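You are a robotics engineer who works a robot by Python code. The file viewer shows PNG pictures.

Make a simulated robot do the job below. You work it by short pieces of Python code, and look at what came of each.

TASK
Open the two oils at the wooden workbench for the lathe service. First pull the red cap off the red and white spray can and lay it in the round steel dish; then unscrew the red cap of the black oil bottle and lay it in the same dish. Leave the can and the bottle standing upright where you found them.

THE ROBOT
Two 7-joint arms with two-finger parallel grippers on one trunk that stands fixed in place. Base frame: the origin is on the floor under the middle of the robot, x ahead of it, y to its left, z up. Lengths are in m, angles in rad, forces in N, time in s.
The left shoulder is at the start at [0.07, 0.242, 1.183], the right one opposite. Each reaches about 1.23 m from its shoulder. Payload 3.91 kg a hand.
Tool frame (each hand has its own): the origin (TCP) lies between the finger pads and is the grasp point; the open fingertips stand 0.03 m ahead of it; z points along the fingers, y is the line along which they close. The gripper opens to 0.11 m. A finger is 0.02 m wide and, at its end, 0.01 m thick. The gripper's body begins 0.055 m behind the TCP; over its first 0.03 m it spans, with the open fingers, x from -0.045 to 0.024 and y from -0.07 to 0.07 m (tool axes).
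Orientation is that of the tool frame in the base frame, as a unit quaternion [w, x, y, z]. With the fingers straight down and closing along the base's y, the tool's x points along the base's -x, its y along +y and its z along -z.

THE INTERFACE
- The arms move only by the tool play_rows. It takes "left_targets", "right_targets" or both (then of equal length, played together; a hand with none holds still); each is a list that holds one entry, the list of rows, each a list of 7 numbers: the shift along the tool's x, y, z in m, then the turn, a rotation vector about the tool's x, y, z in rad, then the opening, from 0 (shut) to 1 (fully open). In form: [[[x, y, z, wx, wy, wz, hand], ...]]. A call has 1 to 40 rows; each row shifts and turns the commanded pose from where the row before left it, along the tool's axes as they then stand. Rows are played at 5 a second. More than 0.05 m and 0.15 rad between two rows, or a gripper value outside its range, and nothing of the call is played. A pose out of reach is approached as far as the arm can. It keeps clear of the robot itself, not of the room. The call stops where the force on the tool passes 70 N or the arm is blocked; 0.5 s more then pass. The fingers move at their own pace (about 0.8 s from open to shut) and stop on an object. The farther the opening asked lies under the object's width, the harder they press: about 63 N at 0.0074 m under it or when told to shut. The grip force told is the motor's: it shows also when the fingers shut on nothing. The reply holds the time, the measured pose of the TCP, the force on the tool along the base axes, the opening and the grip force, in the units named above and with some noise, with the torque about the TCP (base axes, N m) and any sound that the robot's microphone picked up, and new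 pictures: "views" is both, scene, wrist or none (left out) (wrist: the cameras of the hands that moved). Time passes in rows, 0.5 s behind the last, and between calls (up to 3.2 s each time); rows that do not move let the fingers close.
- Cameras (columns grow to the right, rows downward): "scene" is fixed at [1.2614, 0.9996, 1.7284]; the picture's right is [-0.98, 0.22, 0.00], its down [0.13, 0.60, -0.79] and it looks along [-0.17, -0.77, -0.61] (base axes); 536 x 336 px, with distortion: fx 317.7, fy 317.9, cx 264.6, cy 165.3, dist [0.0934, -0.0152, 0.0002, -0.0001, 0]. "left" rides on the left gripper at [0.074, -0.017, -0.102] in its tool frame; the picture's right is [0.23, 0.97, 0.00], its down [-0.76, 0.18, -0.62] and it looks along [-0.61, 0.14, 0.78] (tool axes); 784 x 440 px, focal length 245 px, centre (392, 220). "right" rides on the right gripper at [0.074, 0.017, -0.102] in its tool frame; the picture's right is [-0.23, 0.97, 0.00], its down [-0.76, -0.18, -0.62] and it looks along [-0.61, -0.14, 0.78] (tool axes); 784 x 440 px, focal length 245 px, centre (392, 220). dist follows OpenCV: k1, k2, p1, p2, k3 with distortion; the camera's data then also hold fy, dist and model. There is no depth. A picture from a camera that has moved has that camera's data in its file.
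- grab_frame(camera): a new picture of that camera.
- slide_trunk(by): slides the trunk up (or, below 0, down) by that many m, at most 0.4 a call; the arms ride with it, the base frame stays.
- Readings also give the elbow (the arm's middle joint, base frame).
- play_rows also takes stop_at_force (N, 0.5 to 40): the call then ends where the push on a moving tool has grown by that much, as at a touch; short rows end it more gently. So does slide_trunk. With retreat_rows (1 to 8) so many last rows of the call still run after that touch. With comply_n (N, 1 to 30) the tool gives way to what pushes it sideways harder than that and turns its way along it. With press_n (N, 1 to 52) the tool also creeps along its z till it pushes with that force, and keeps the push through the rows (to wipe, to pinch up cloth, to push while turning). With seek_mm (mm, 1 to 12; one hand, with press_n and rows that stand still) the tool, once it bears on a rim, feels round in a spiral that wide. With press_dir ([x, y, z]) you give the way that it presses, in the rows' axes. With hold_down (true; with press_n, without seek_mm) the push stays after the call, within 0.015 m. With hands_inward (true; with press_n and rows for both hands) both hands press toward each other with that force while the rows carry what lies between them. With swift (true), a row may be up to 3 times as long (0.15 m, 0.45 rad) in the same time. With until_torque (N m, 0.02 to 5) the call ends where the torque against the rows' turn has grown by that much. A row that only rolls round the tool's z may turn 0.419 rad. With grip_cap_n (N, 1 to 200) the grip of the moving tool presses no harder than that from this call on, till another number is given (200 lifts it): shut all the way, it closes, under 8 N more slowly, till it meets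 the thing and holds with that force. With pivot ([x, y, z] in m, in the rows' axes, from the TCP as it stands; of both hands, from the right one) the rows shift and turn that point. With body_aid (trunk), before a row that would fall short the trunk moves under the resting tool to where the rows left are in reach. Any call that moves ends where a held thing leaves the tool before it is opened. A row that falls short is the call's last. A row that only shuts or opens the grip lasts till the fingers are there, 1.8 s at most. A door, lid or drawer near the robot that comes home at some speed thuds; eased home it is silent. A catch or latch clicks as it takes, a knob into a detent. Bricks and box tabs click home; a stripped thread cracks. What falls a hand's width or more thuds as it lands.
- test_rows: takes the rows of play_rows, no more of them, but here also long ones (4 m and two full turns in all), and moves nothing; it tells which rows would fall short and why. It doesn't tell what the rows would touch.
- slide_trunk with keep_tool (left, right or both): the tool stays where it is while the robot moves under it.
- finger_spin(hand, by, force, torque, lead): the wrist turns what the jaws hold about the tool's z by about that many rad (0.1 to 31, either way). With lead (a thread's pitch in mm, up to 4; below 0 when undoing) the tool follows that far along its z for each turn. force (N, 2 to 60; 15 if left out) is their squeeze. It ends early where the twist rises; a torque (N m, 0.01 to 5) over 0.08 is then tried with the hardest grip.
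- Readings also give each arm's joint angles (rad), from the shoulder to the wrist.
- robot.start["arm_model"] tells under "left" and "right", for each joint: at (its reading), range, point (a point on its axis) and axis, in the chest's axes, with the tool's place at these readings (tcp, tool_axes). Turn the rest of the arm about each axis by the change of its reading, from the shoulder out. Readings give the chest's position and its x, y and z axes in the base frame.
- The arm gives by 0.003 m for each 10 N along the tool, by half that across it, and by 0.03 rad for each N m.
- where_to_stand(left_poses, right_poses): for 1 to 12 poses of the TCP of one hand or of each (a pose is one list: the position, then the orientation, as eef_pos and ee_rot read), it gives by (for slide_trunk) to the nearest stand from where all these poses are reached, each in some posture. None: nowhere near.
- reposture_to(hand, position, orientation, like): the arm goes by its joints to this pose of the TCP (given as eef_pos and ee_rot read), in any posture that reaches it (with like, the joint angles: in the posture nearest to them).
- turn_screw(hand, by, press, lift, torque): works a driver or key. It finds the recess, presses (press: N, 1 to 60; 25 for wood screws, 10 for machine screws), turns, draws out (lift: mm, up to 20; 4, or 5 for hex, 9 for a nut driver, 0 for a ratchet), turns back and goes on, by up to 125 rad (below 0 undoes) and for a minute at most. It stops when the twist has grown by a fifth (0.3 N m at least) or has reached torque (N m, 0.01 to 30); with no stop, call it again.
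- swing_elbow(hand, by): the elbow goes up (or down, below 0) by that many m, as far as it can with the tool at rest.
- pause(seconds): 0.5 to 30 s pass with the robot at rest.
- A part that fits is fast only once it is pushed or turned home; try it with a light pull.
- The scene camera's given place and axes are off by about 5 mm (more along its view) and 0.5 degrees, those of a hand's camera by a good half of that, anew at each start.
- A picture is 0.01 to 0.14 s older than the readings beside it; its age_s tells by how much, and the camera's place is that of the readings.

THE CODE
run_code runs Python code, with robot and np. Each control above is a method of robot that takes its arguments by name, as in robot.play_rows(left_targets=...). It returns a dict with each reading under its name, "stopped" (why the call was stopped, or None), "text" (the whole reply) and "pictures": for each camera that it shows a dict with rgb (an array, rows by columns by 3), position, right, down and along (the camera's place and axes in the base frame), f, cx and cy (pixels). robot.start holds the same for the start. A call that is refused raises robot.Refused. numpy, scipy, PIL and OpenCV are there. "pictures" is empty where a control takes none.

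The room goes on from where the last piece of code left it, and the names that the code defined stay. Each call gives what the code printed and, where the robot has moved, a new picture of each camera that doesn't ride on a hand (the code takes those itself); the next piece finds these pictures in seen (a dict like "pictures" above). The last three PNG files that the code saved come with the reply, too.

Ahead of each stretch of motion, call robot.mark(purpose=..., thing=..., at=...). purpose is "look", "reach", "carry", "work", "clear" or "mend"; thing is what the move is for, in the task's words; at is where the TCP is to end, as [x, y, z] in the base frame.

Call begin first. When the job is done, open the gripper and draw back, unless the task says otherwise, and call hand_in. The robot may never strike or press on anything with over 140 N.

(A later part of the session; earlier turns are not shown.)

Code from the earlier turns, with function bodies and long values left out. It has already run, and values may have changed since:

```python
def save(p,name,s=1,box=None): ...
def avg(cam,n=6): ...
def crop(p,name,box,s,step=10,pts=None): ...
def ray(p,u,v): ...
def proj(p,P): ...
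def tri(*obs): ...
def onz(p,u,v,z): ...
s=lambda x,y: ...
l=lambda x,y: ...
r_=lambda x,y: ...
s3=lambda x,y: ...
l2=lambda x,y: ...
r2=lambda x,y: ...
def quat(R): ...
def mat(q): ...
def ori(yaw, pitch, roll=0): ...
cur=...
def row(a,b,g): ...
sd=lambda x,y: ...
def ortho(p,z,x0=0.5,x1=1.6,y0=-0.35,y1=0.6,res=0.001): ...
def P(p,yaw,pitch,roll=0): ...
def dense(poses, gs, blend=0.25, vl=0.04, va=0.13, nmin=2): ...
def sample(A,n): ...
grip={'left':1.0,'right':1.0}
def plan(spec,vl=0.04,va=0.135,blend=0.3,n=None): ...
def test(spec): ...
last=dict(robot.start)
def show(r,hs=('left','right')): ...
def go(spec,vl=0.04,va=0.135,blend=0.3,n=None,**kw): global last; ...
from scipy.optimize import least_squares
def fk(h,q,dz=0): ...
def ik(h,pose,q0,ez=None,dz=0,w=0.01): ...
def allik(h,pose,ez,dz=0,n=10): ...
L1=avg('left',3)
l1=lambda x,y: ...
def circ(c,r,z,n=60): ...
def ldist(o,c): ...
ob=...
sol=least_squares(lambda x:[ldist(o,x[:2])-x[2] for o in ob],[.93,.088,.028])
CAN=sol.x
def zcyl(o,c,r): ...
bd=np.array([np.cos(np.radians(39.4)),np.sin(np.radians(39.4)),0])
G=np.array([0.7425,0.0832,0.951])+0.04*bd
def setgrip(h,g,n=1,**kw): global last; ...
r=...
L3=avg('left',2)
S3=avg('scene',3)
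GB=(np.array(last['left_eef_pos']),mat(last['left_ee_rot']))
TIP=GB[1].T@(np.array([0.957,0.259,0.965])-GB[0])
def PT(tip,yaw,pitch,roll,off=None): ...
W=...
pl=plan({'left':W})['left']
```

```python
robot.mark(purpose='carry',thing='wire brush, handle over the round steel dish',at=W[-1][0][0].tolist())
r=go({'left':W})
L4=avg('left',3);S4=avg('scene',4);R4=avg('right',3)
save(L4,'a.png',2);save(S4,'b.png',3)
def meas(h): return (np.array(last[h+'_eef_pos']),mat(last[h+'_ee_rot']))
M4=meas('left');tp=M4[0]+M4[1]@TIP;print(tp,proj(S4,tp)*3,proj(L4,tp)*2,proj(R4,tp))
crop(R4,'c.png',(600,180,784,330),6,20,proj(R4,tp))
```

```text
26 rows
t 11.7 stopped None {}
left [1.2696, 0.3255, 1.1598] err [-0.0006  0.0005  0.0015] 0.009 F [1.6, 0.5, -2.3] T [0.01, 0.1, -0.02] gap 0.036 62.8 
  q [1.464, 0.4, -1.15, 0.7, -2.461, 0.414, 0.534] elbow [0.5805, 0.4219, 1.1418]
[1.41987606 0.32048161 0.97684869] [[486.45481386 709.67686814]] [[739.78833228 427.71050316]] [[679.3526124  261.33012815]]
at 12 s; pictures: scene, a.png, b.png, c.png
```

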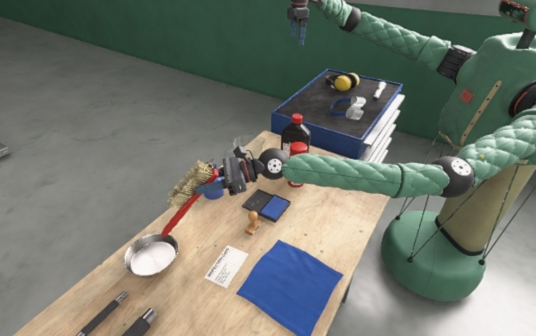

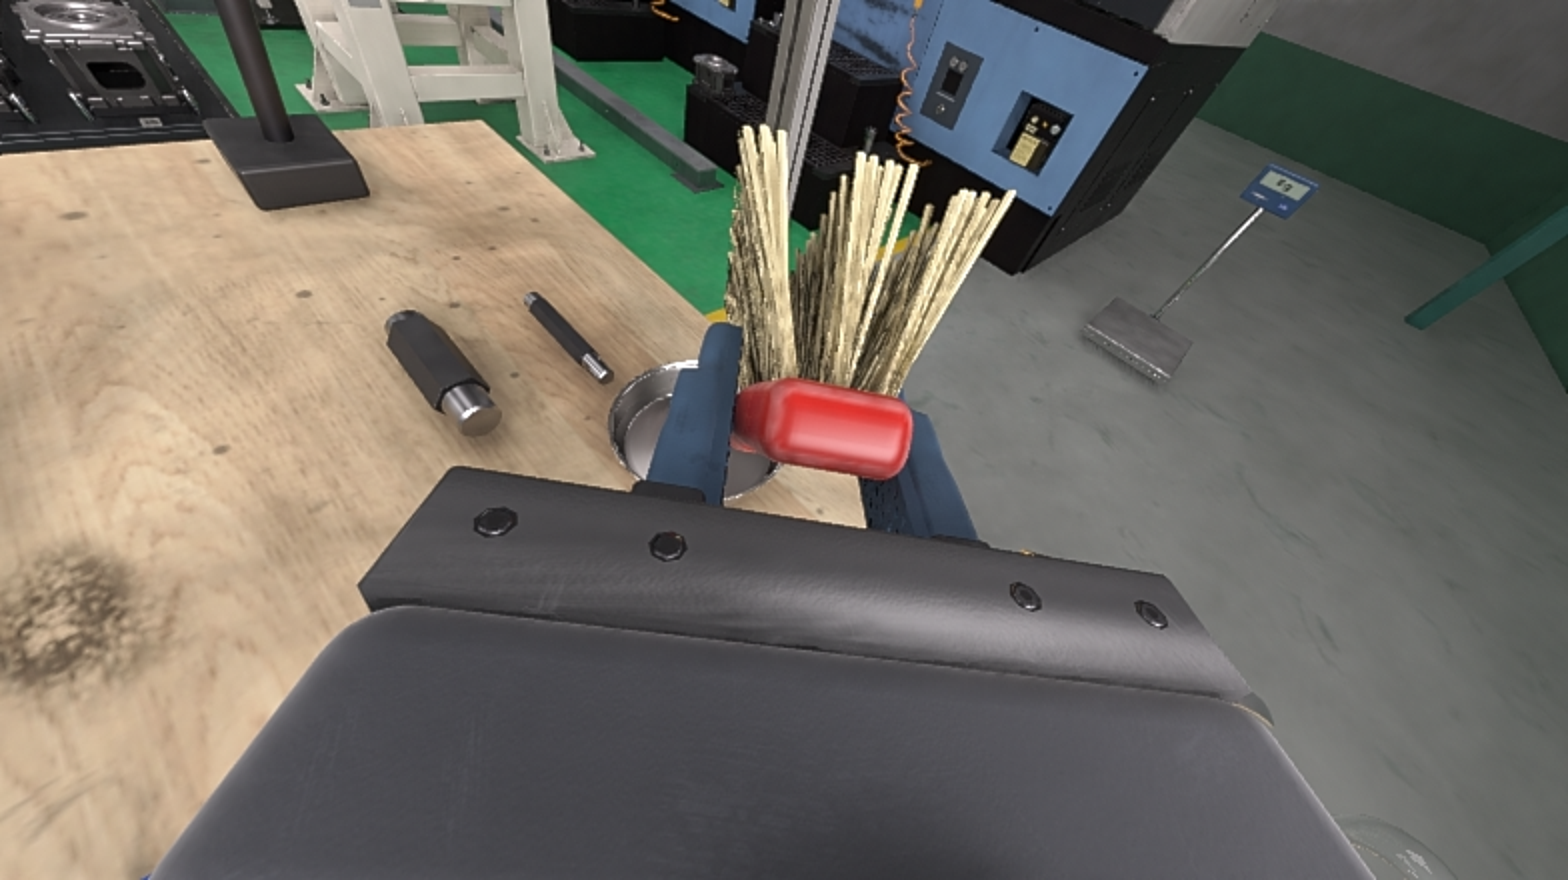

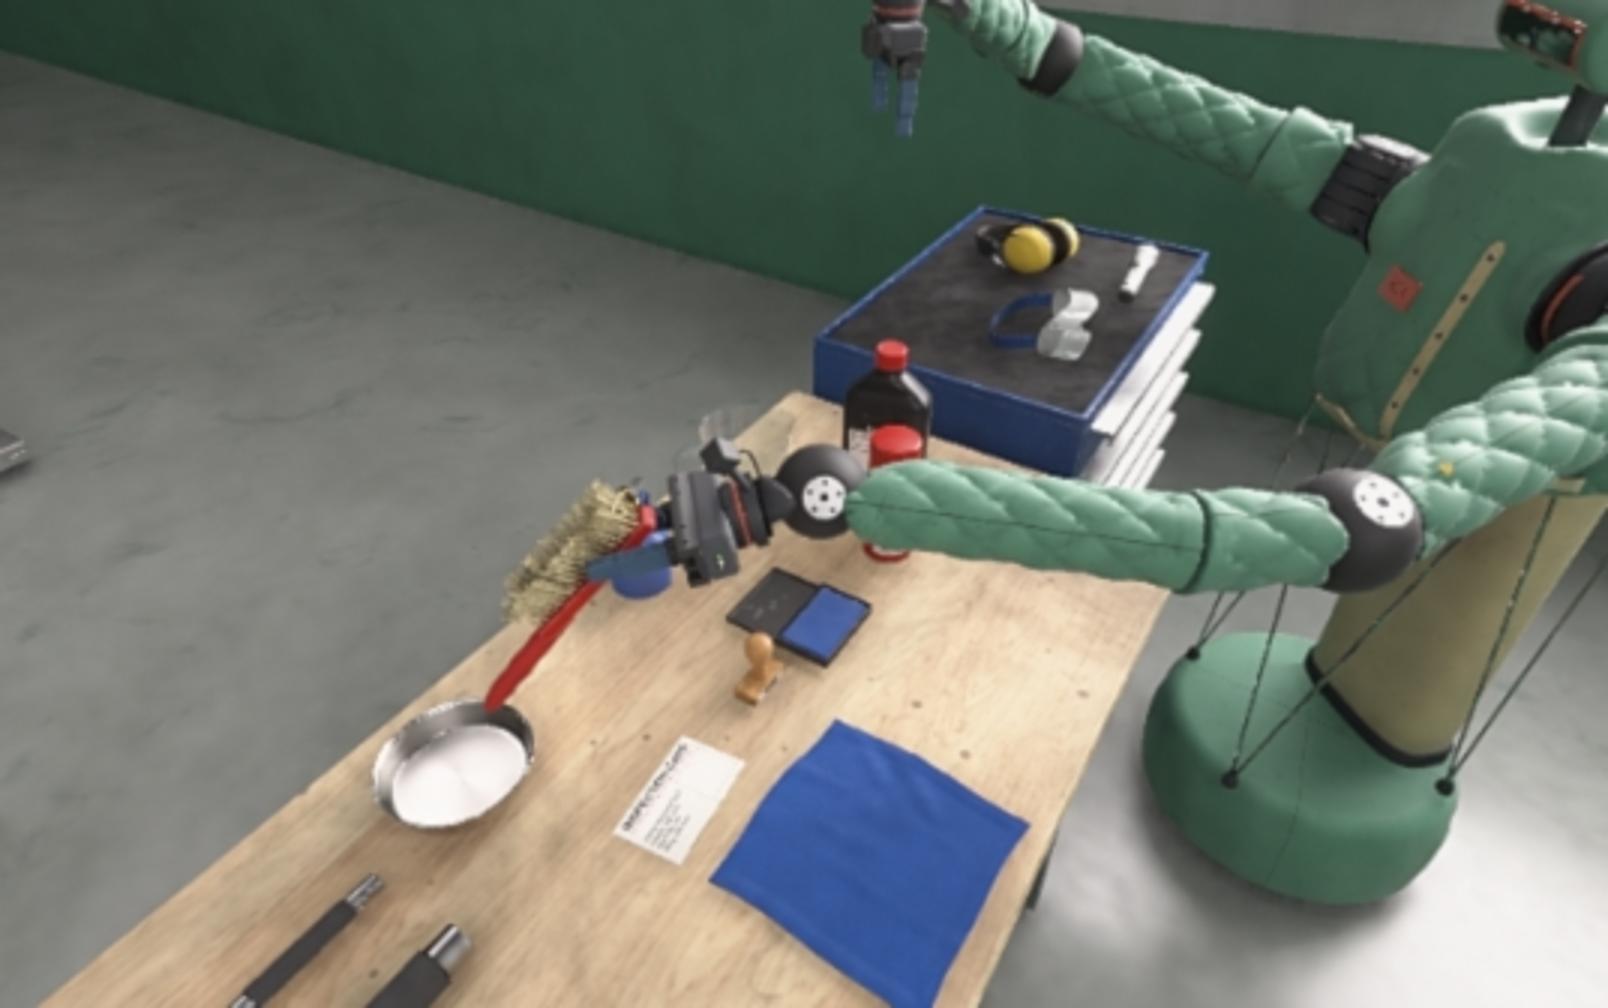

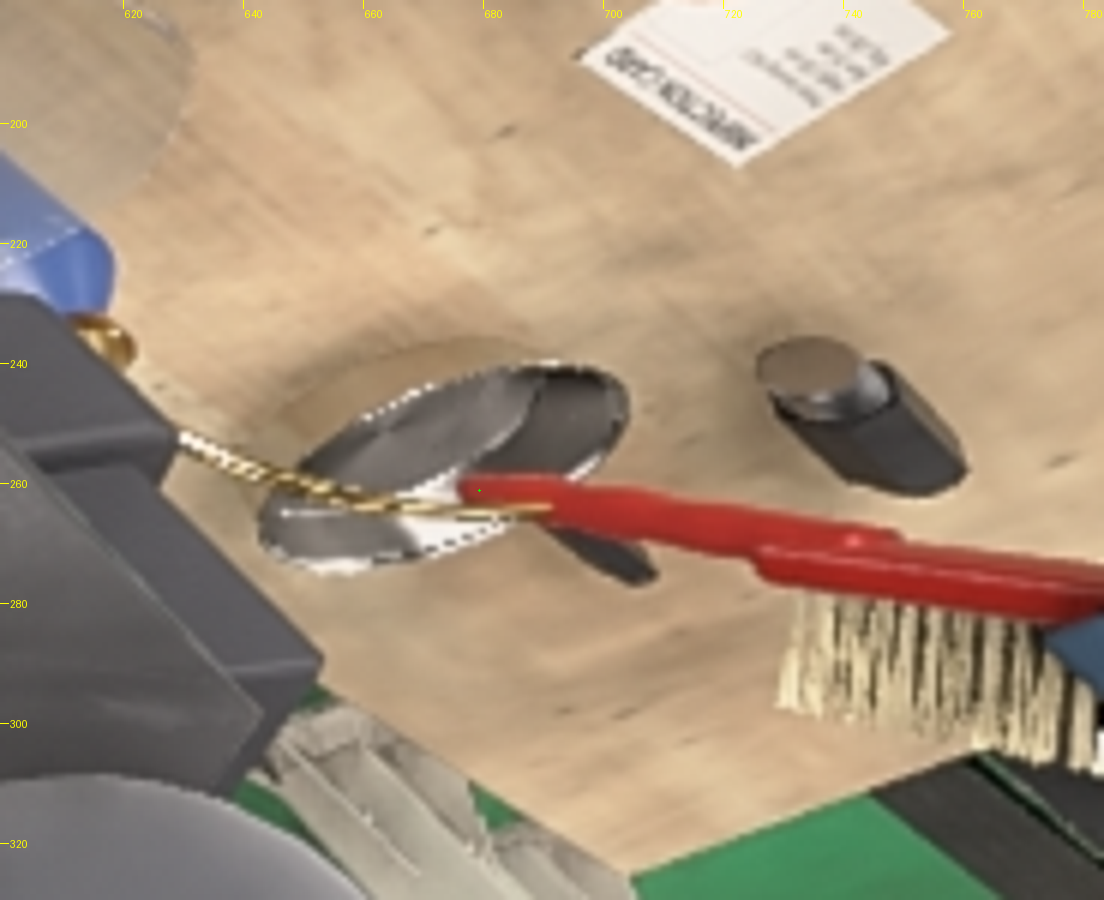

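```python
l4=lambda x,y:(L4,x/2-.5,y/2-.5)
r4=lambda x,y:(R4,600+x/6-.5,180+y/6-.5)
ob=[sd(*p) for p in [(113,945),(545,880),(400,740),(260,1085),(450,1015),(200,820),(500,775),(160,1040)]]+[l4(*p) for p in [(608,425),(630,385),(690,361),(625,466),(735,497),(775,473)]]+[r4(*p) for p in [(258,535),(330,574),(470,540),(600,460),(630,405),(550,360),(420,388),(310,460)]]
def fitcirc(ob,x0):
    f=lambda x:[np.linalg.norm((lambda o,d:o+d*(x[2]-o[2])/d[2])(*ray(*o))[:2]-x[:2])-x[3] for o in ob]
    s_=least_squares(f,x0);return s_.x.round(4),s_.fun.round(4)
print(fitcirc(ob,[1.45,.34,.94,.076]))
print(tri((S4,490/3-.5,709/3-.5),r4(460,490)))
print('gauge',tri(l4(480,421),r4(808,368)), 'knot',onz(*l4(820,511),0.901),onz(*sd(487,729),0.901))
for z in (0.93,0.94): print([onz(*o,z)[:2].tolist() for o in ob[8:14]])
```

```text
(array([1.4526, 0.3438, 0.9422, 0.0742]), array([ 0.0042, -0.0025,  0.0028, -0.0001, -0.0046,  0.0014, -0.0013,
       -0.0018,  0.0038, -0.0009, -0.0025,  0.0039,  0.0003, -0.0034,
        0.    ,  0.0019, -0.0026, -0.0009,  0.0006,  0.0029,  0.0031,
       -0.0044]))
(array([1.4194, 0.3149, 0.9742]), [0.0009, 0.0009])
gauge (array([1.4413, 0.5184, 0.9172]), [0.0019, 0.0019]) knot [1.4061 0.2394 0.901 ] [1.4105 0.2325 0.901 ]
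[[1.4432, 0.4223], [1.4907, 0.4147], [1.5334, 0.3688], [1.406, 0.4013], [1.3908, 0.316], [1.4185, 0.2852]]
[[1.4352, 0.4199], [1.4811, 0.4126], [1.5225, 0.3681], [1.3991, 0.3996], [1.3844, 0.317], [1.4112, 0.2871]]
at 12 s; pictures: none, as the robot has not moved
```

```python
def fit2(ob,z):
    Q=np.array([onz(*o,z)[:2] for o in ob]);s_=least_squares(lambda x:np.linalg.norm(Q-x[:2],axis=1)-x[2],list(Q.mean(0))+[.06]);return s_.x.round(4),np.abs(s_.fun).max().round(4)
print('rim S',fit2(ob[:8],.94),'L',fit2(ob[8:14],.94),'R',fit2(ob[14:],.94))
fl=[sd(*p) for p in [(168,985),(205,905),(300,835),(400,812),(490,838),(527,900),(185,1050)]]
flr=[r4(*p) for p in [(537,375),(530,410),(490,450),(440,480),(380,500)]]
for z in (0.903,0.908,0.913,0.918):
    c=fit2(ob[14:],.94)[0]
    print(z,fit2(fl,z),[round(np.linalg.norm(onz(*o,z)[:2]-c[:2]),4) for o in flr])
crop(L4,'a.png',(280,160,420,270),8)
crop(L3,'b.png',(280,150,360,230),10)
```

```text
rim S (array([1.4556, 0.3395, 0.0742]), np.float64(0.002)) L (array([1.4511, 0.3477, 0.0732]), np.float64(0.0017)) R (array([1.4545, 0.347 , 0.0746]), np.float64(0.0046))
0.903 (array([1.4579, 0.3325, 0.0642]), np.float64(0.0006)) [np.float64(0.0682), np.float64(0.0759), np.float64(0.08), np.float64(0.0811), np.float64(0.0768)]
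0.908 (array([1.4568, 0.3366, 0.0639]), np.float64(0.0006)) [np.float64(0.0634), np.float64(0.068), np.float64(0.0704), np.float64(0.0711), np.float64(0.0674)]
0.913 (array([1.4556, 0.3407, 0.0635]), np.float64(0.0006)) [np.float64(0.0599), np.float64(0.0609), np.float64(0.061), np.float64(0.061), np.float64(0.0583)]
0.918 (array([1.4544, 0.3447, 0.0631]), np.float64(0.0006)) [np.float64(0.0577), np.float64(0.0546), np.float64(0.0517), np.float64(0.051), np.float64(0.0494)]
at 12 s; pictures: a.png, b.png
```

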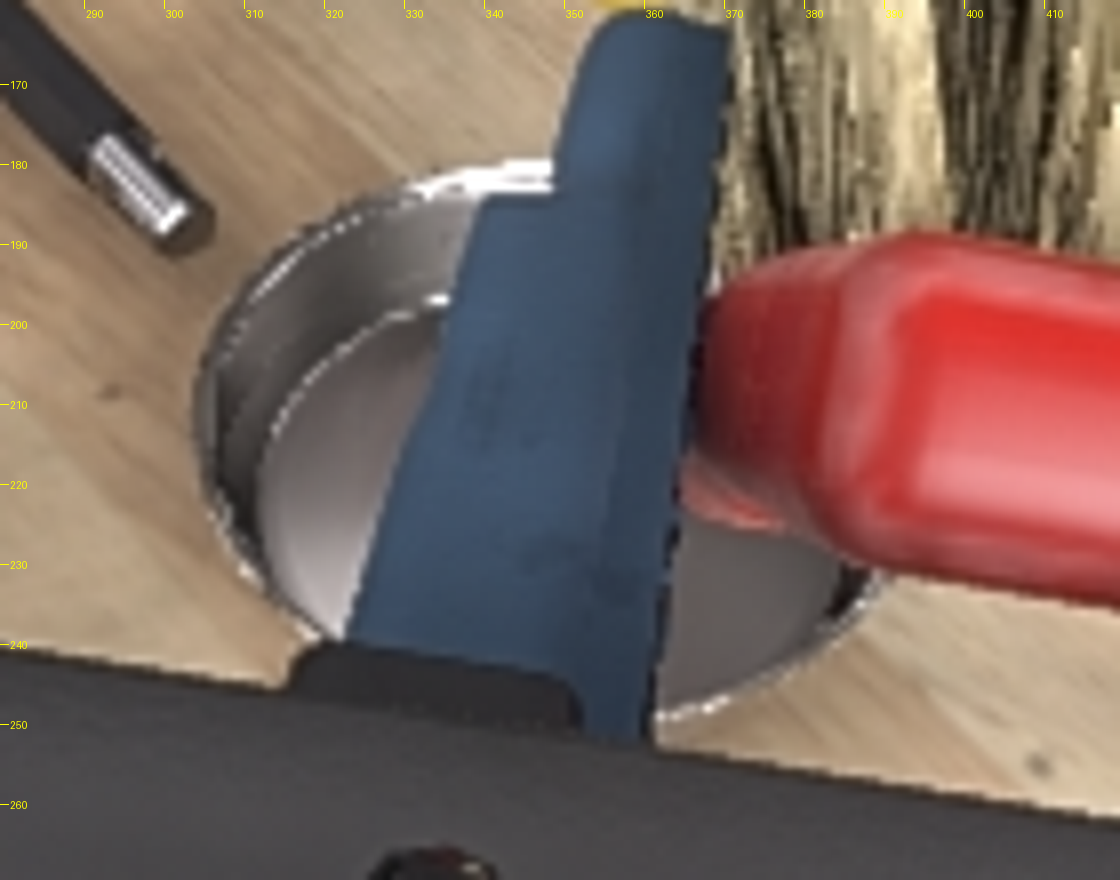

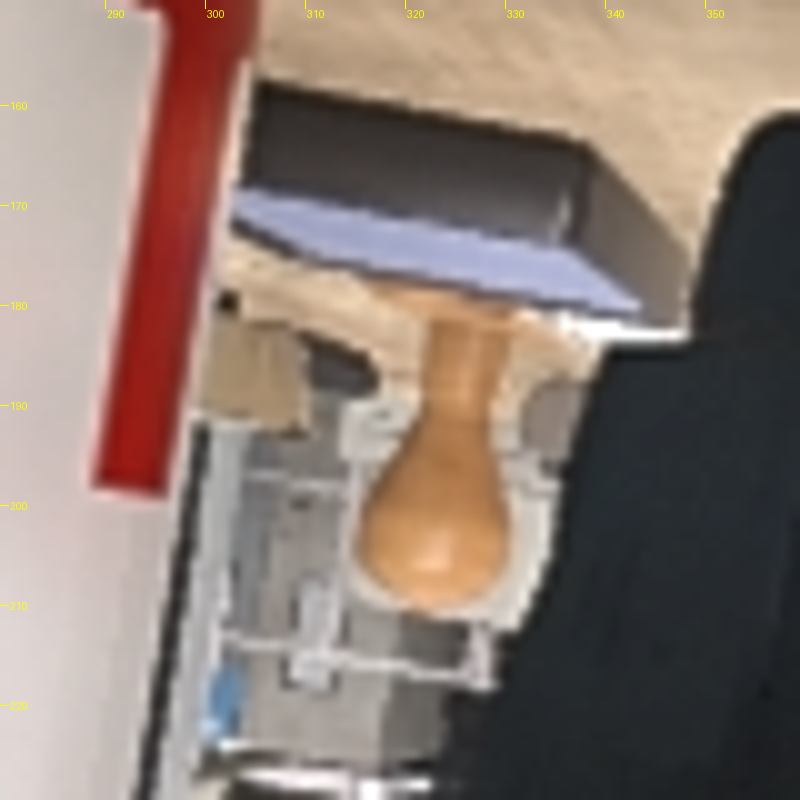

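```python
DISH0=np.array([1.453,0.344])
W=[(PT([1.421,0.327,0.922],-2,12,180),0),(PT([1.405,0.318,0.920],-3,12,180),0),(PT([1.37,0.299,0.920],-5,13,180),0)]
robot.mark(purpose='work',thing='round steel dish, drawn into reach with the brush',at=W[-1][0][0].tolist())
r=go({'left':W},vl=0.006,stop_at_force=6)
L5=avg('left',3);S5=avg('scene',4);R5=avg('right',3)
save(L5,'a.png',2);crop(S5,'b.png',(110,140,290,290),7)
crop(R5,'c.png',(600,180,784,330),6,20)
```

```text
20 rows
t 16.6 stopped None {}
left [1.2234, 0.3137, 1.1086] err [-0.0004  0.0022  0.0027] 0.015 F [1.0, 0.3, -1.0] T [0.15, -0.34, 0.16] gap 0.036 63.1 
  q [1.356, 0.506, -1.122, 0.949, -2.602, 0.464, 0.675] elbow [0.5505, 0.4785, 1.0943]
at 17 s; pictures: scene, a.png, b.png, c.png
```

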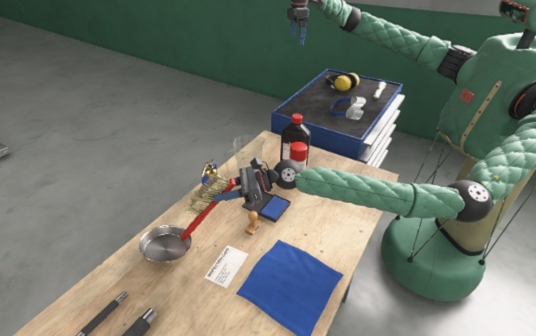

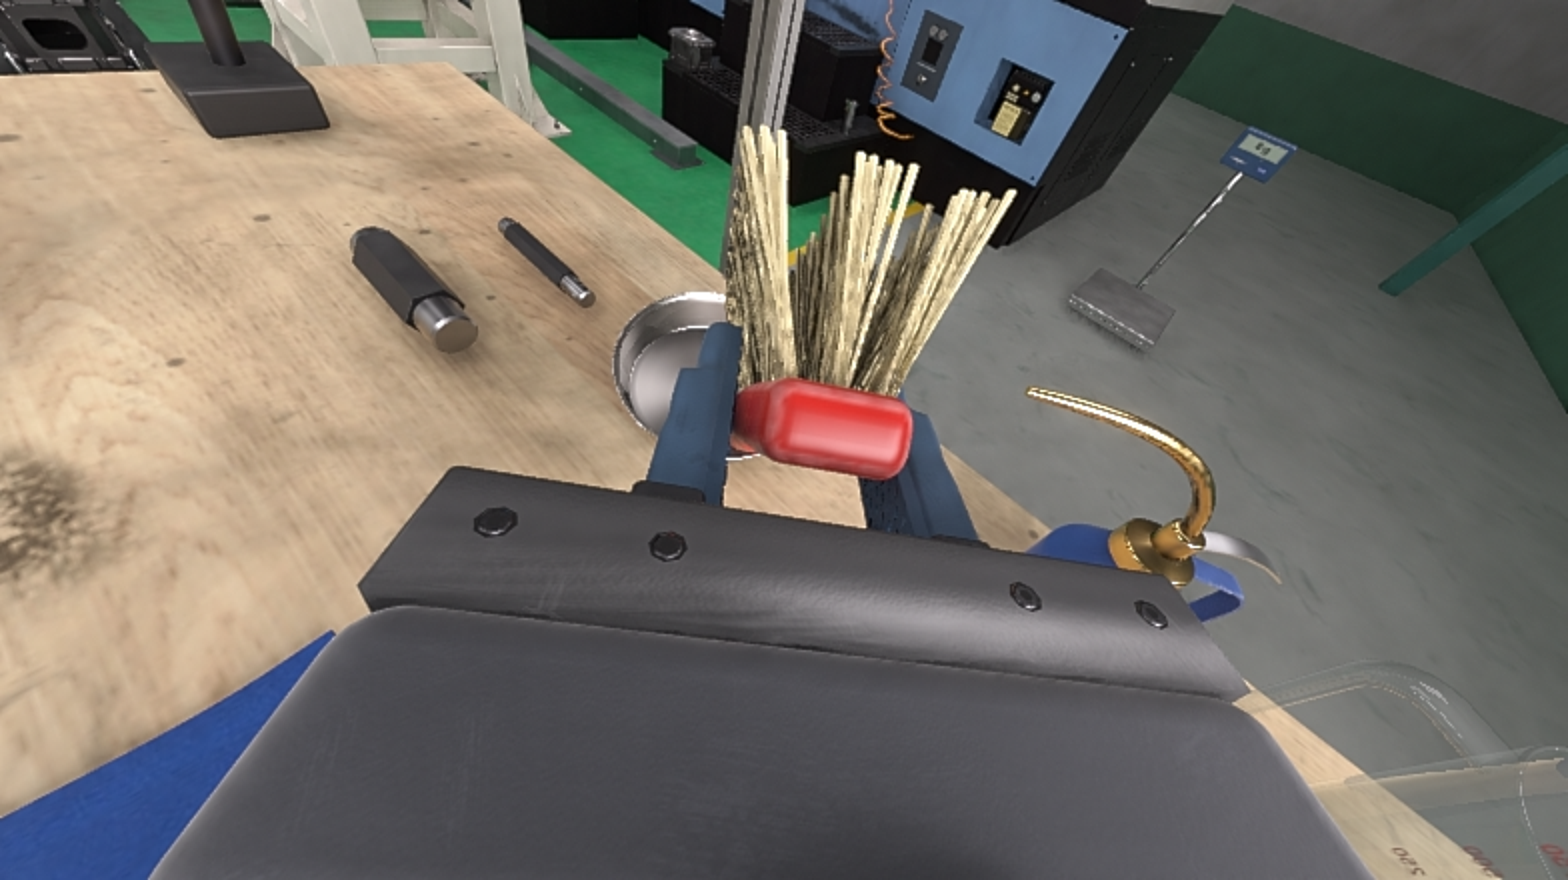

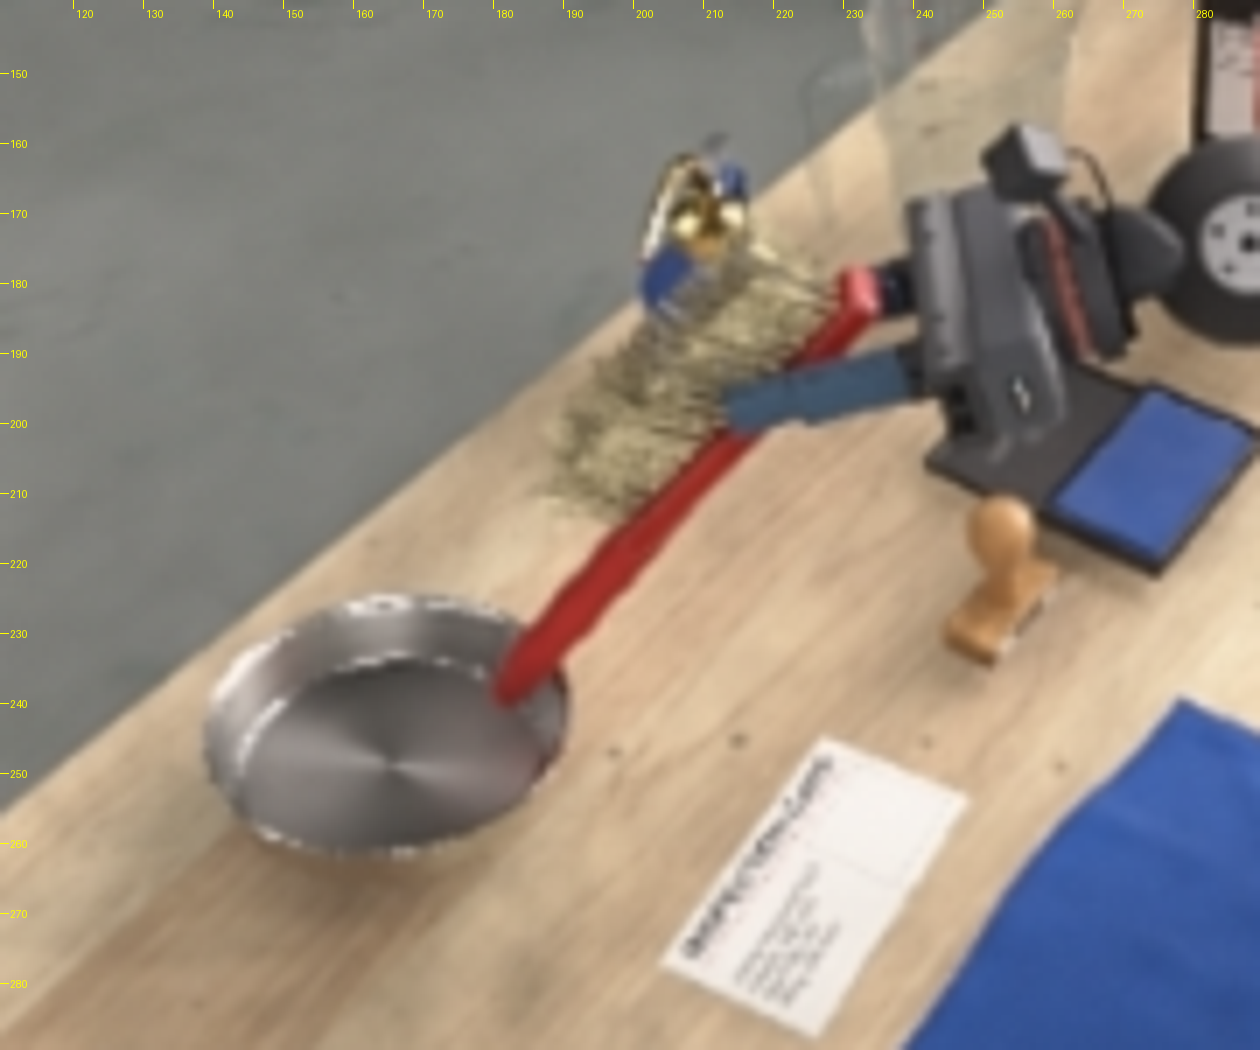

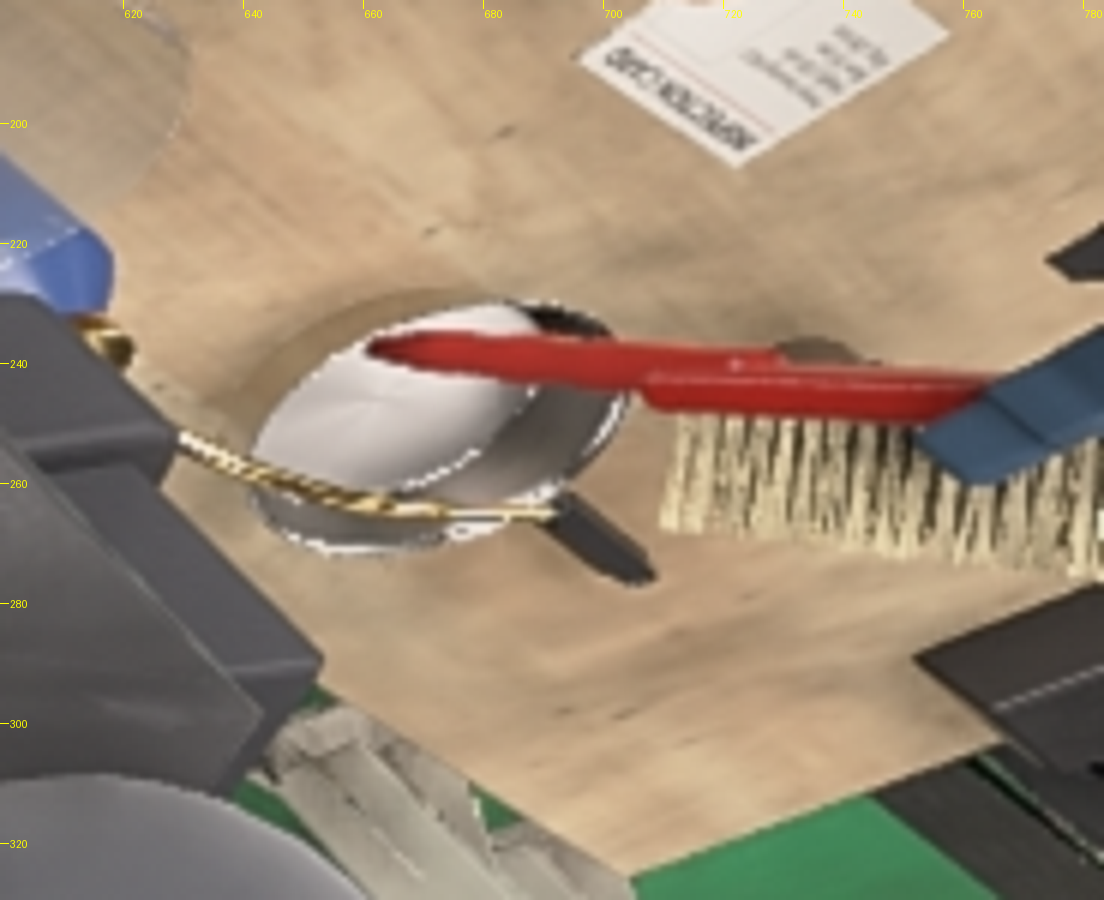

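```python
s5=lambda x,y:(S5,110+x/7-.5,140+y/7-.5)
l5=lambda x,y:(L5,x/2-.5,y/2-.5)
r5=lambda x,y:(R5,600+x/6-.5,180+y/6-.5)
OFF={'S':np.array([1.453-1.4556,.344-.3395,0]),'L':np.array([1.453-1.4511,.344-.3477,0]),'R':np.array([1.453-1.4545,.344-.347,0])}
ob=[('S',s5(*p)) for p in [(203,730),(250,650),(400,592),(480,603),(570,705),(520,795),(370,856),(250,818)]]+[('L',l5(*p)) for p in [(612,360),(635,315),(700,292),(622,402),(652,435),(740,460)]]+[('R',r5(*p)) for p in [(245,490),(280,540),(360,556),(470,535),(580,470),(630,395),(590,315),(520,300),(400,322),(290,395)]]
def fittilt(ob,x0):
    def f(x):
        n=np.array([x[3],x[4],1.]);n/=np.linalg.norm(n);out=[]
        for k,o in ob:
            p,d=ray(*o);p=p+OFF[k];X=p+d*((x[:3]-p)@n)/(d@n);out.append(np.linalg.norm(X-x[:3])-0.074)
        return out
    s_=least_squares(f,x0);return s_.x.round(4),np.abs(s_.fun).max().round(4)
print(fittilt(ob,[1.42,.32,.94,0,0]))
print('spout',tri(l5(1028,391),r5(557,513),sd(738,295)))
M=meas('left');print(M[0]+M[1]@TIP,tri(s5(500,705),r5(368,350)))
```

```text
(array([ 1.4129,  0.3195,  0.9468, -0.1877, -0.0538]), np.float64(0.0026))
spout (array([1.2827, 0.2008, 1.0831]), [0.0025, 0.001, 0.0032])
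[1.37203036 0.30301905 0.92455057] (array([1.3745, 0.2994, 0.9222]), [0.0005, 0.0005])
at 17 s; pictures: none, as the robot has not moved
```

```python
W=[(PT([1.355,0.293,0.920],-6,24,180),0),(PT([1.315,0.274,0.920],-7,34,180),0),(PT([1.29,0.262,0.920],-8,36,180),0)]
W2=[(PT([1.25,0.24,0.920],-9,38,180),0),(PT([1.18,0.195,0.920],-10,38,180),0)]
test({'left':W+W2})
robot.mark(purpose='work',thing='round steel dish, drawn into reach with the brush',at=W2[-1][0][0].tolist())
r=go({'left':W},vl=0.012,va=0.04)
L5=avg('left',3);S5=avg('scene',4);R5=avg('right',3)
save(L5,'a.png',2);crop(S5,'b.png',(110,140,290,290),7)
crop(R5,'c.png',(600,150,784,300),6,20)
M=meas('left');print(M[0]+M[1]@TIP)
```

```text
every row is in reach
13 rows
t 19.6 stopped None {}
left [1.2272, 0.2712, 1.1487] err [-0.001   0.0008  0.0003] 0.021 F [1.7, 2.1, 0.0] T [0.35, -0.58, 0.1] gap 0.036 63.4 
  q [1.539, 0.396, -1.225, 0.761, -2.061, 0.827, 0.248] elbow [0.5828, 0.4183, 1.1817]
[1.2929031  0.26548148 0.92125845]
at 20 s; pictures: scene, a.png, b.png, c.png
```

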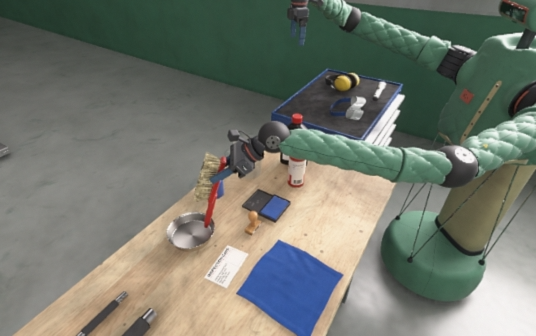

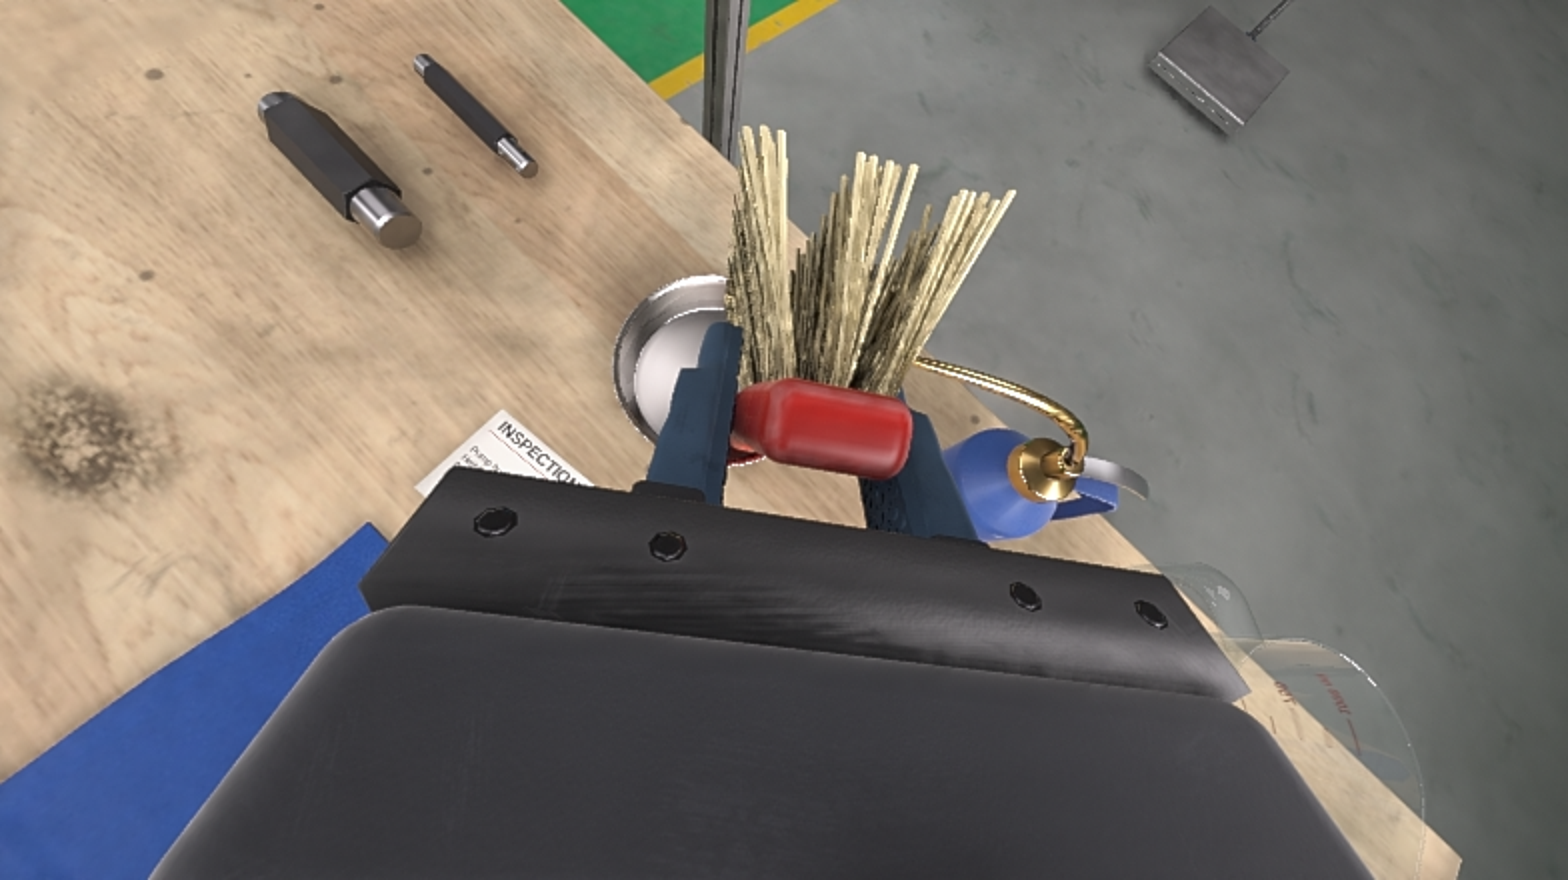

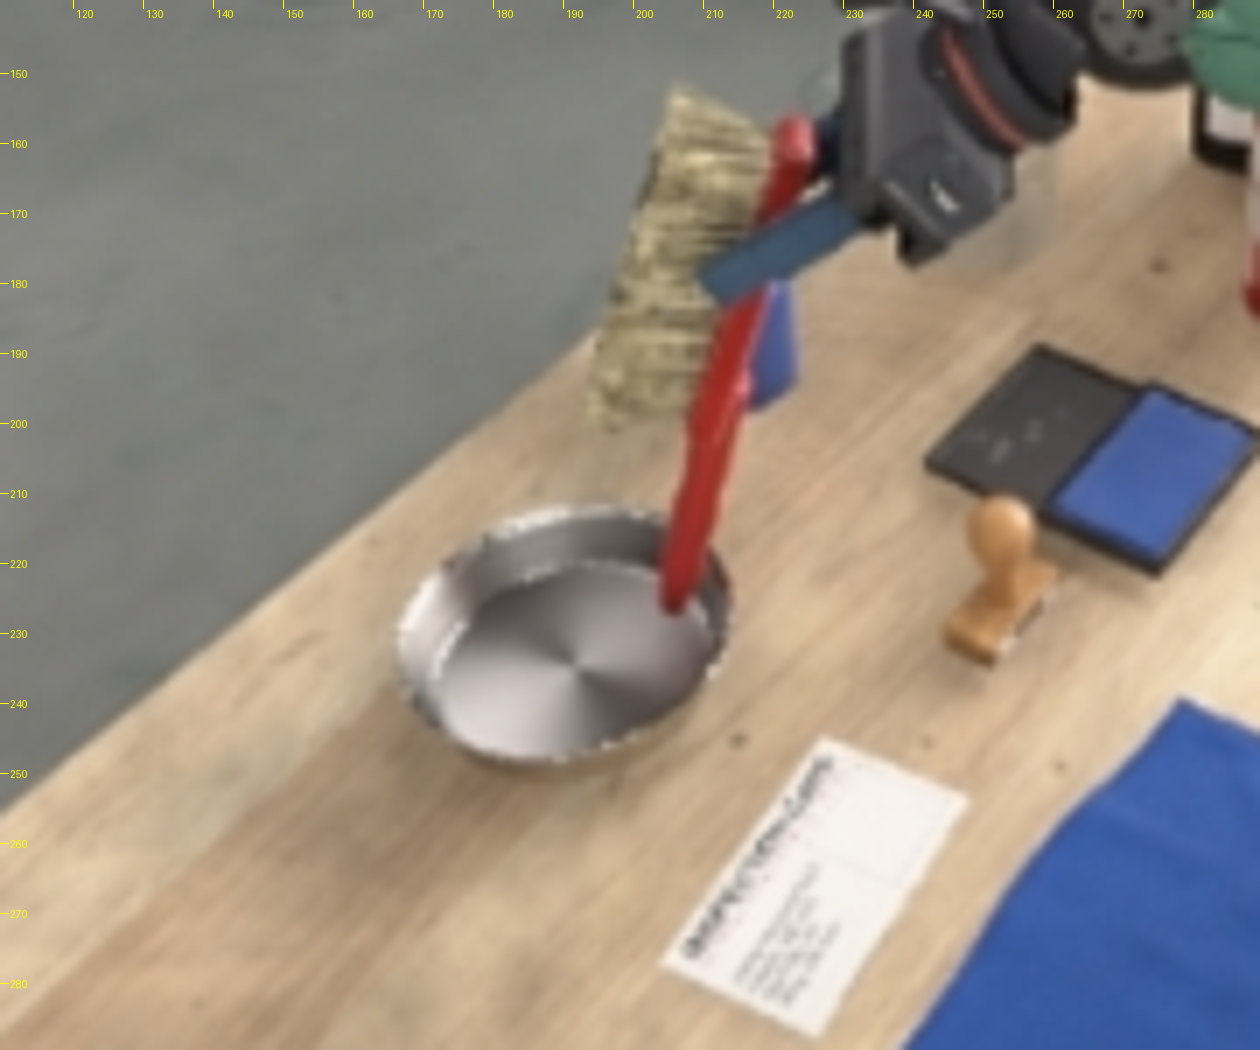

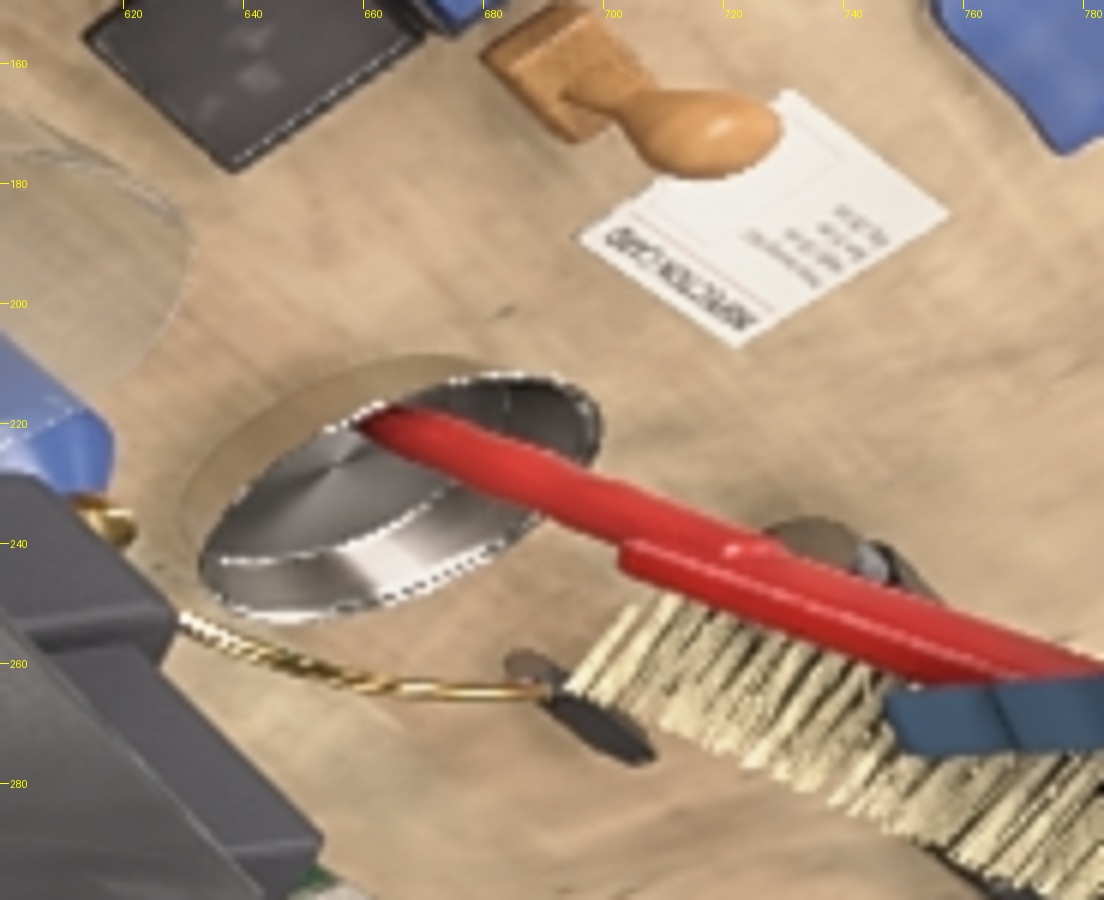

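```python
print('dish now',onz(*s5(577,668),0.912)+OFF['S'])
W=[(PT([1.26,0.252,0.920],-9,37,180),0),(PT([1.178,0.19,0.920],-10,38,180),0)]
r=go({'left':W},vl=0.014,va=0.04)
L5=avg('left',3);S5=avg('scene',4);R5=avg('right',3)
save(L5,'a.png',2);crop(S5,'b.png',(140,130,320,280),7)
crop(R5,'c.png',(580,110,784,280),6,20)
M=meas('left');print(M[0]+M[1]@TIP)
```

```text
dish now [1.3381 0.2818 0.912 ]
11 rows
t 22.1 stopped None {}
left [1.1232, 0.1996, 1.1523] err [-0.0012  0.0004  0.0018] 0.008 F [1.4, 1.9, -3.1] T [0.26, -0.39, 0.09] gap 0.036 63.1 
  q [1.524, 0.545, -1.285, 1.218, -2.162, 0.988, 0.565] elbow [0.551, 0.4895, 1.1699]
[1.17853611 0.1913383  0.92219368]
at 22 s; pictures: scene, a.png, b.png, c.png
```

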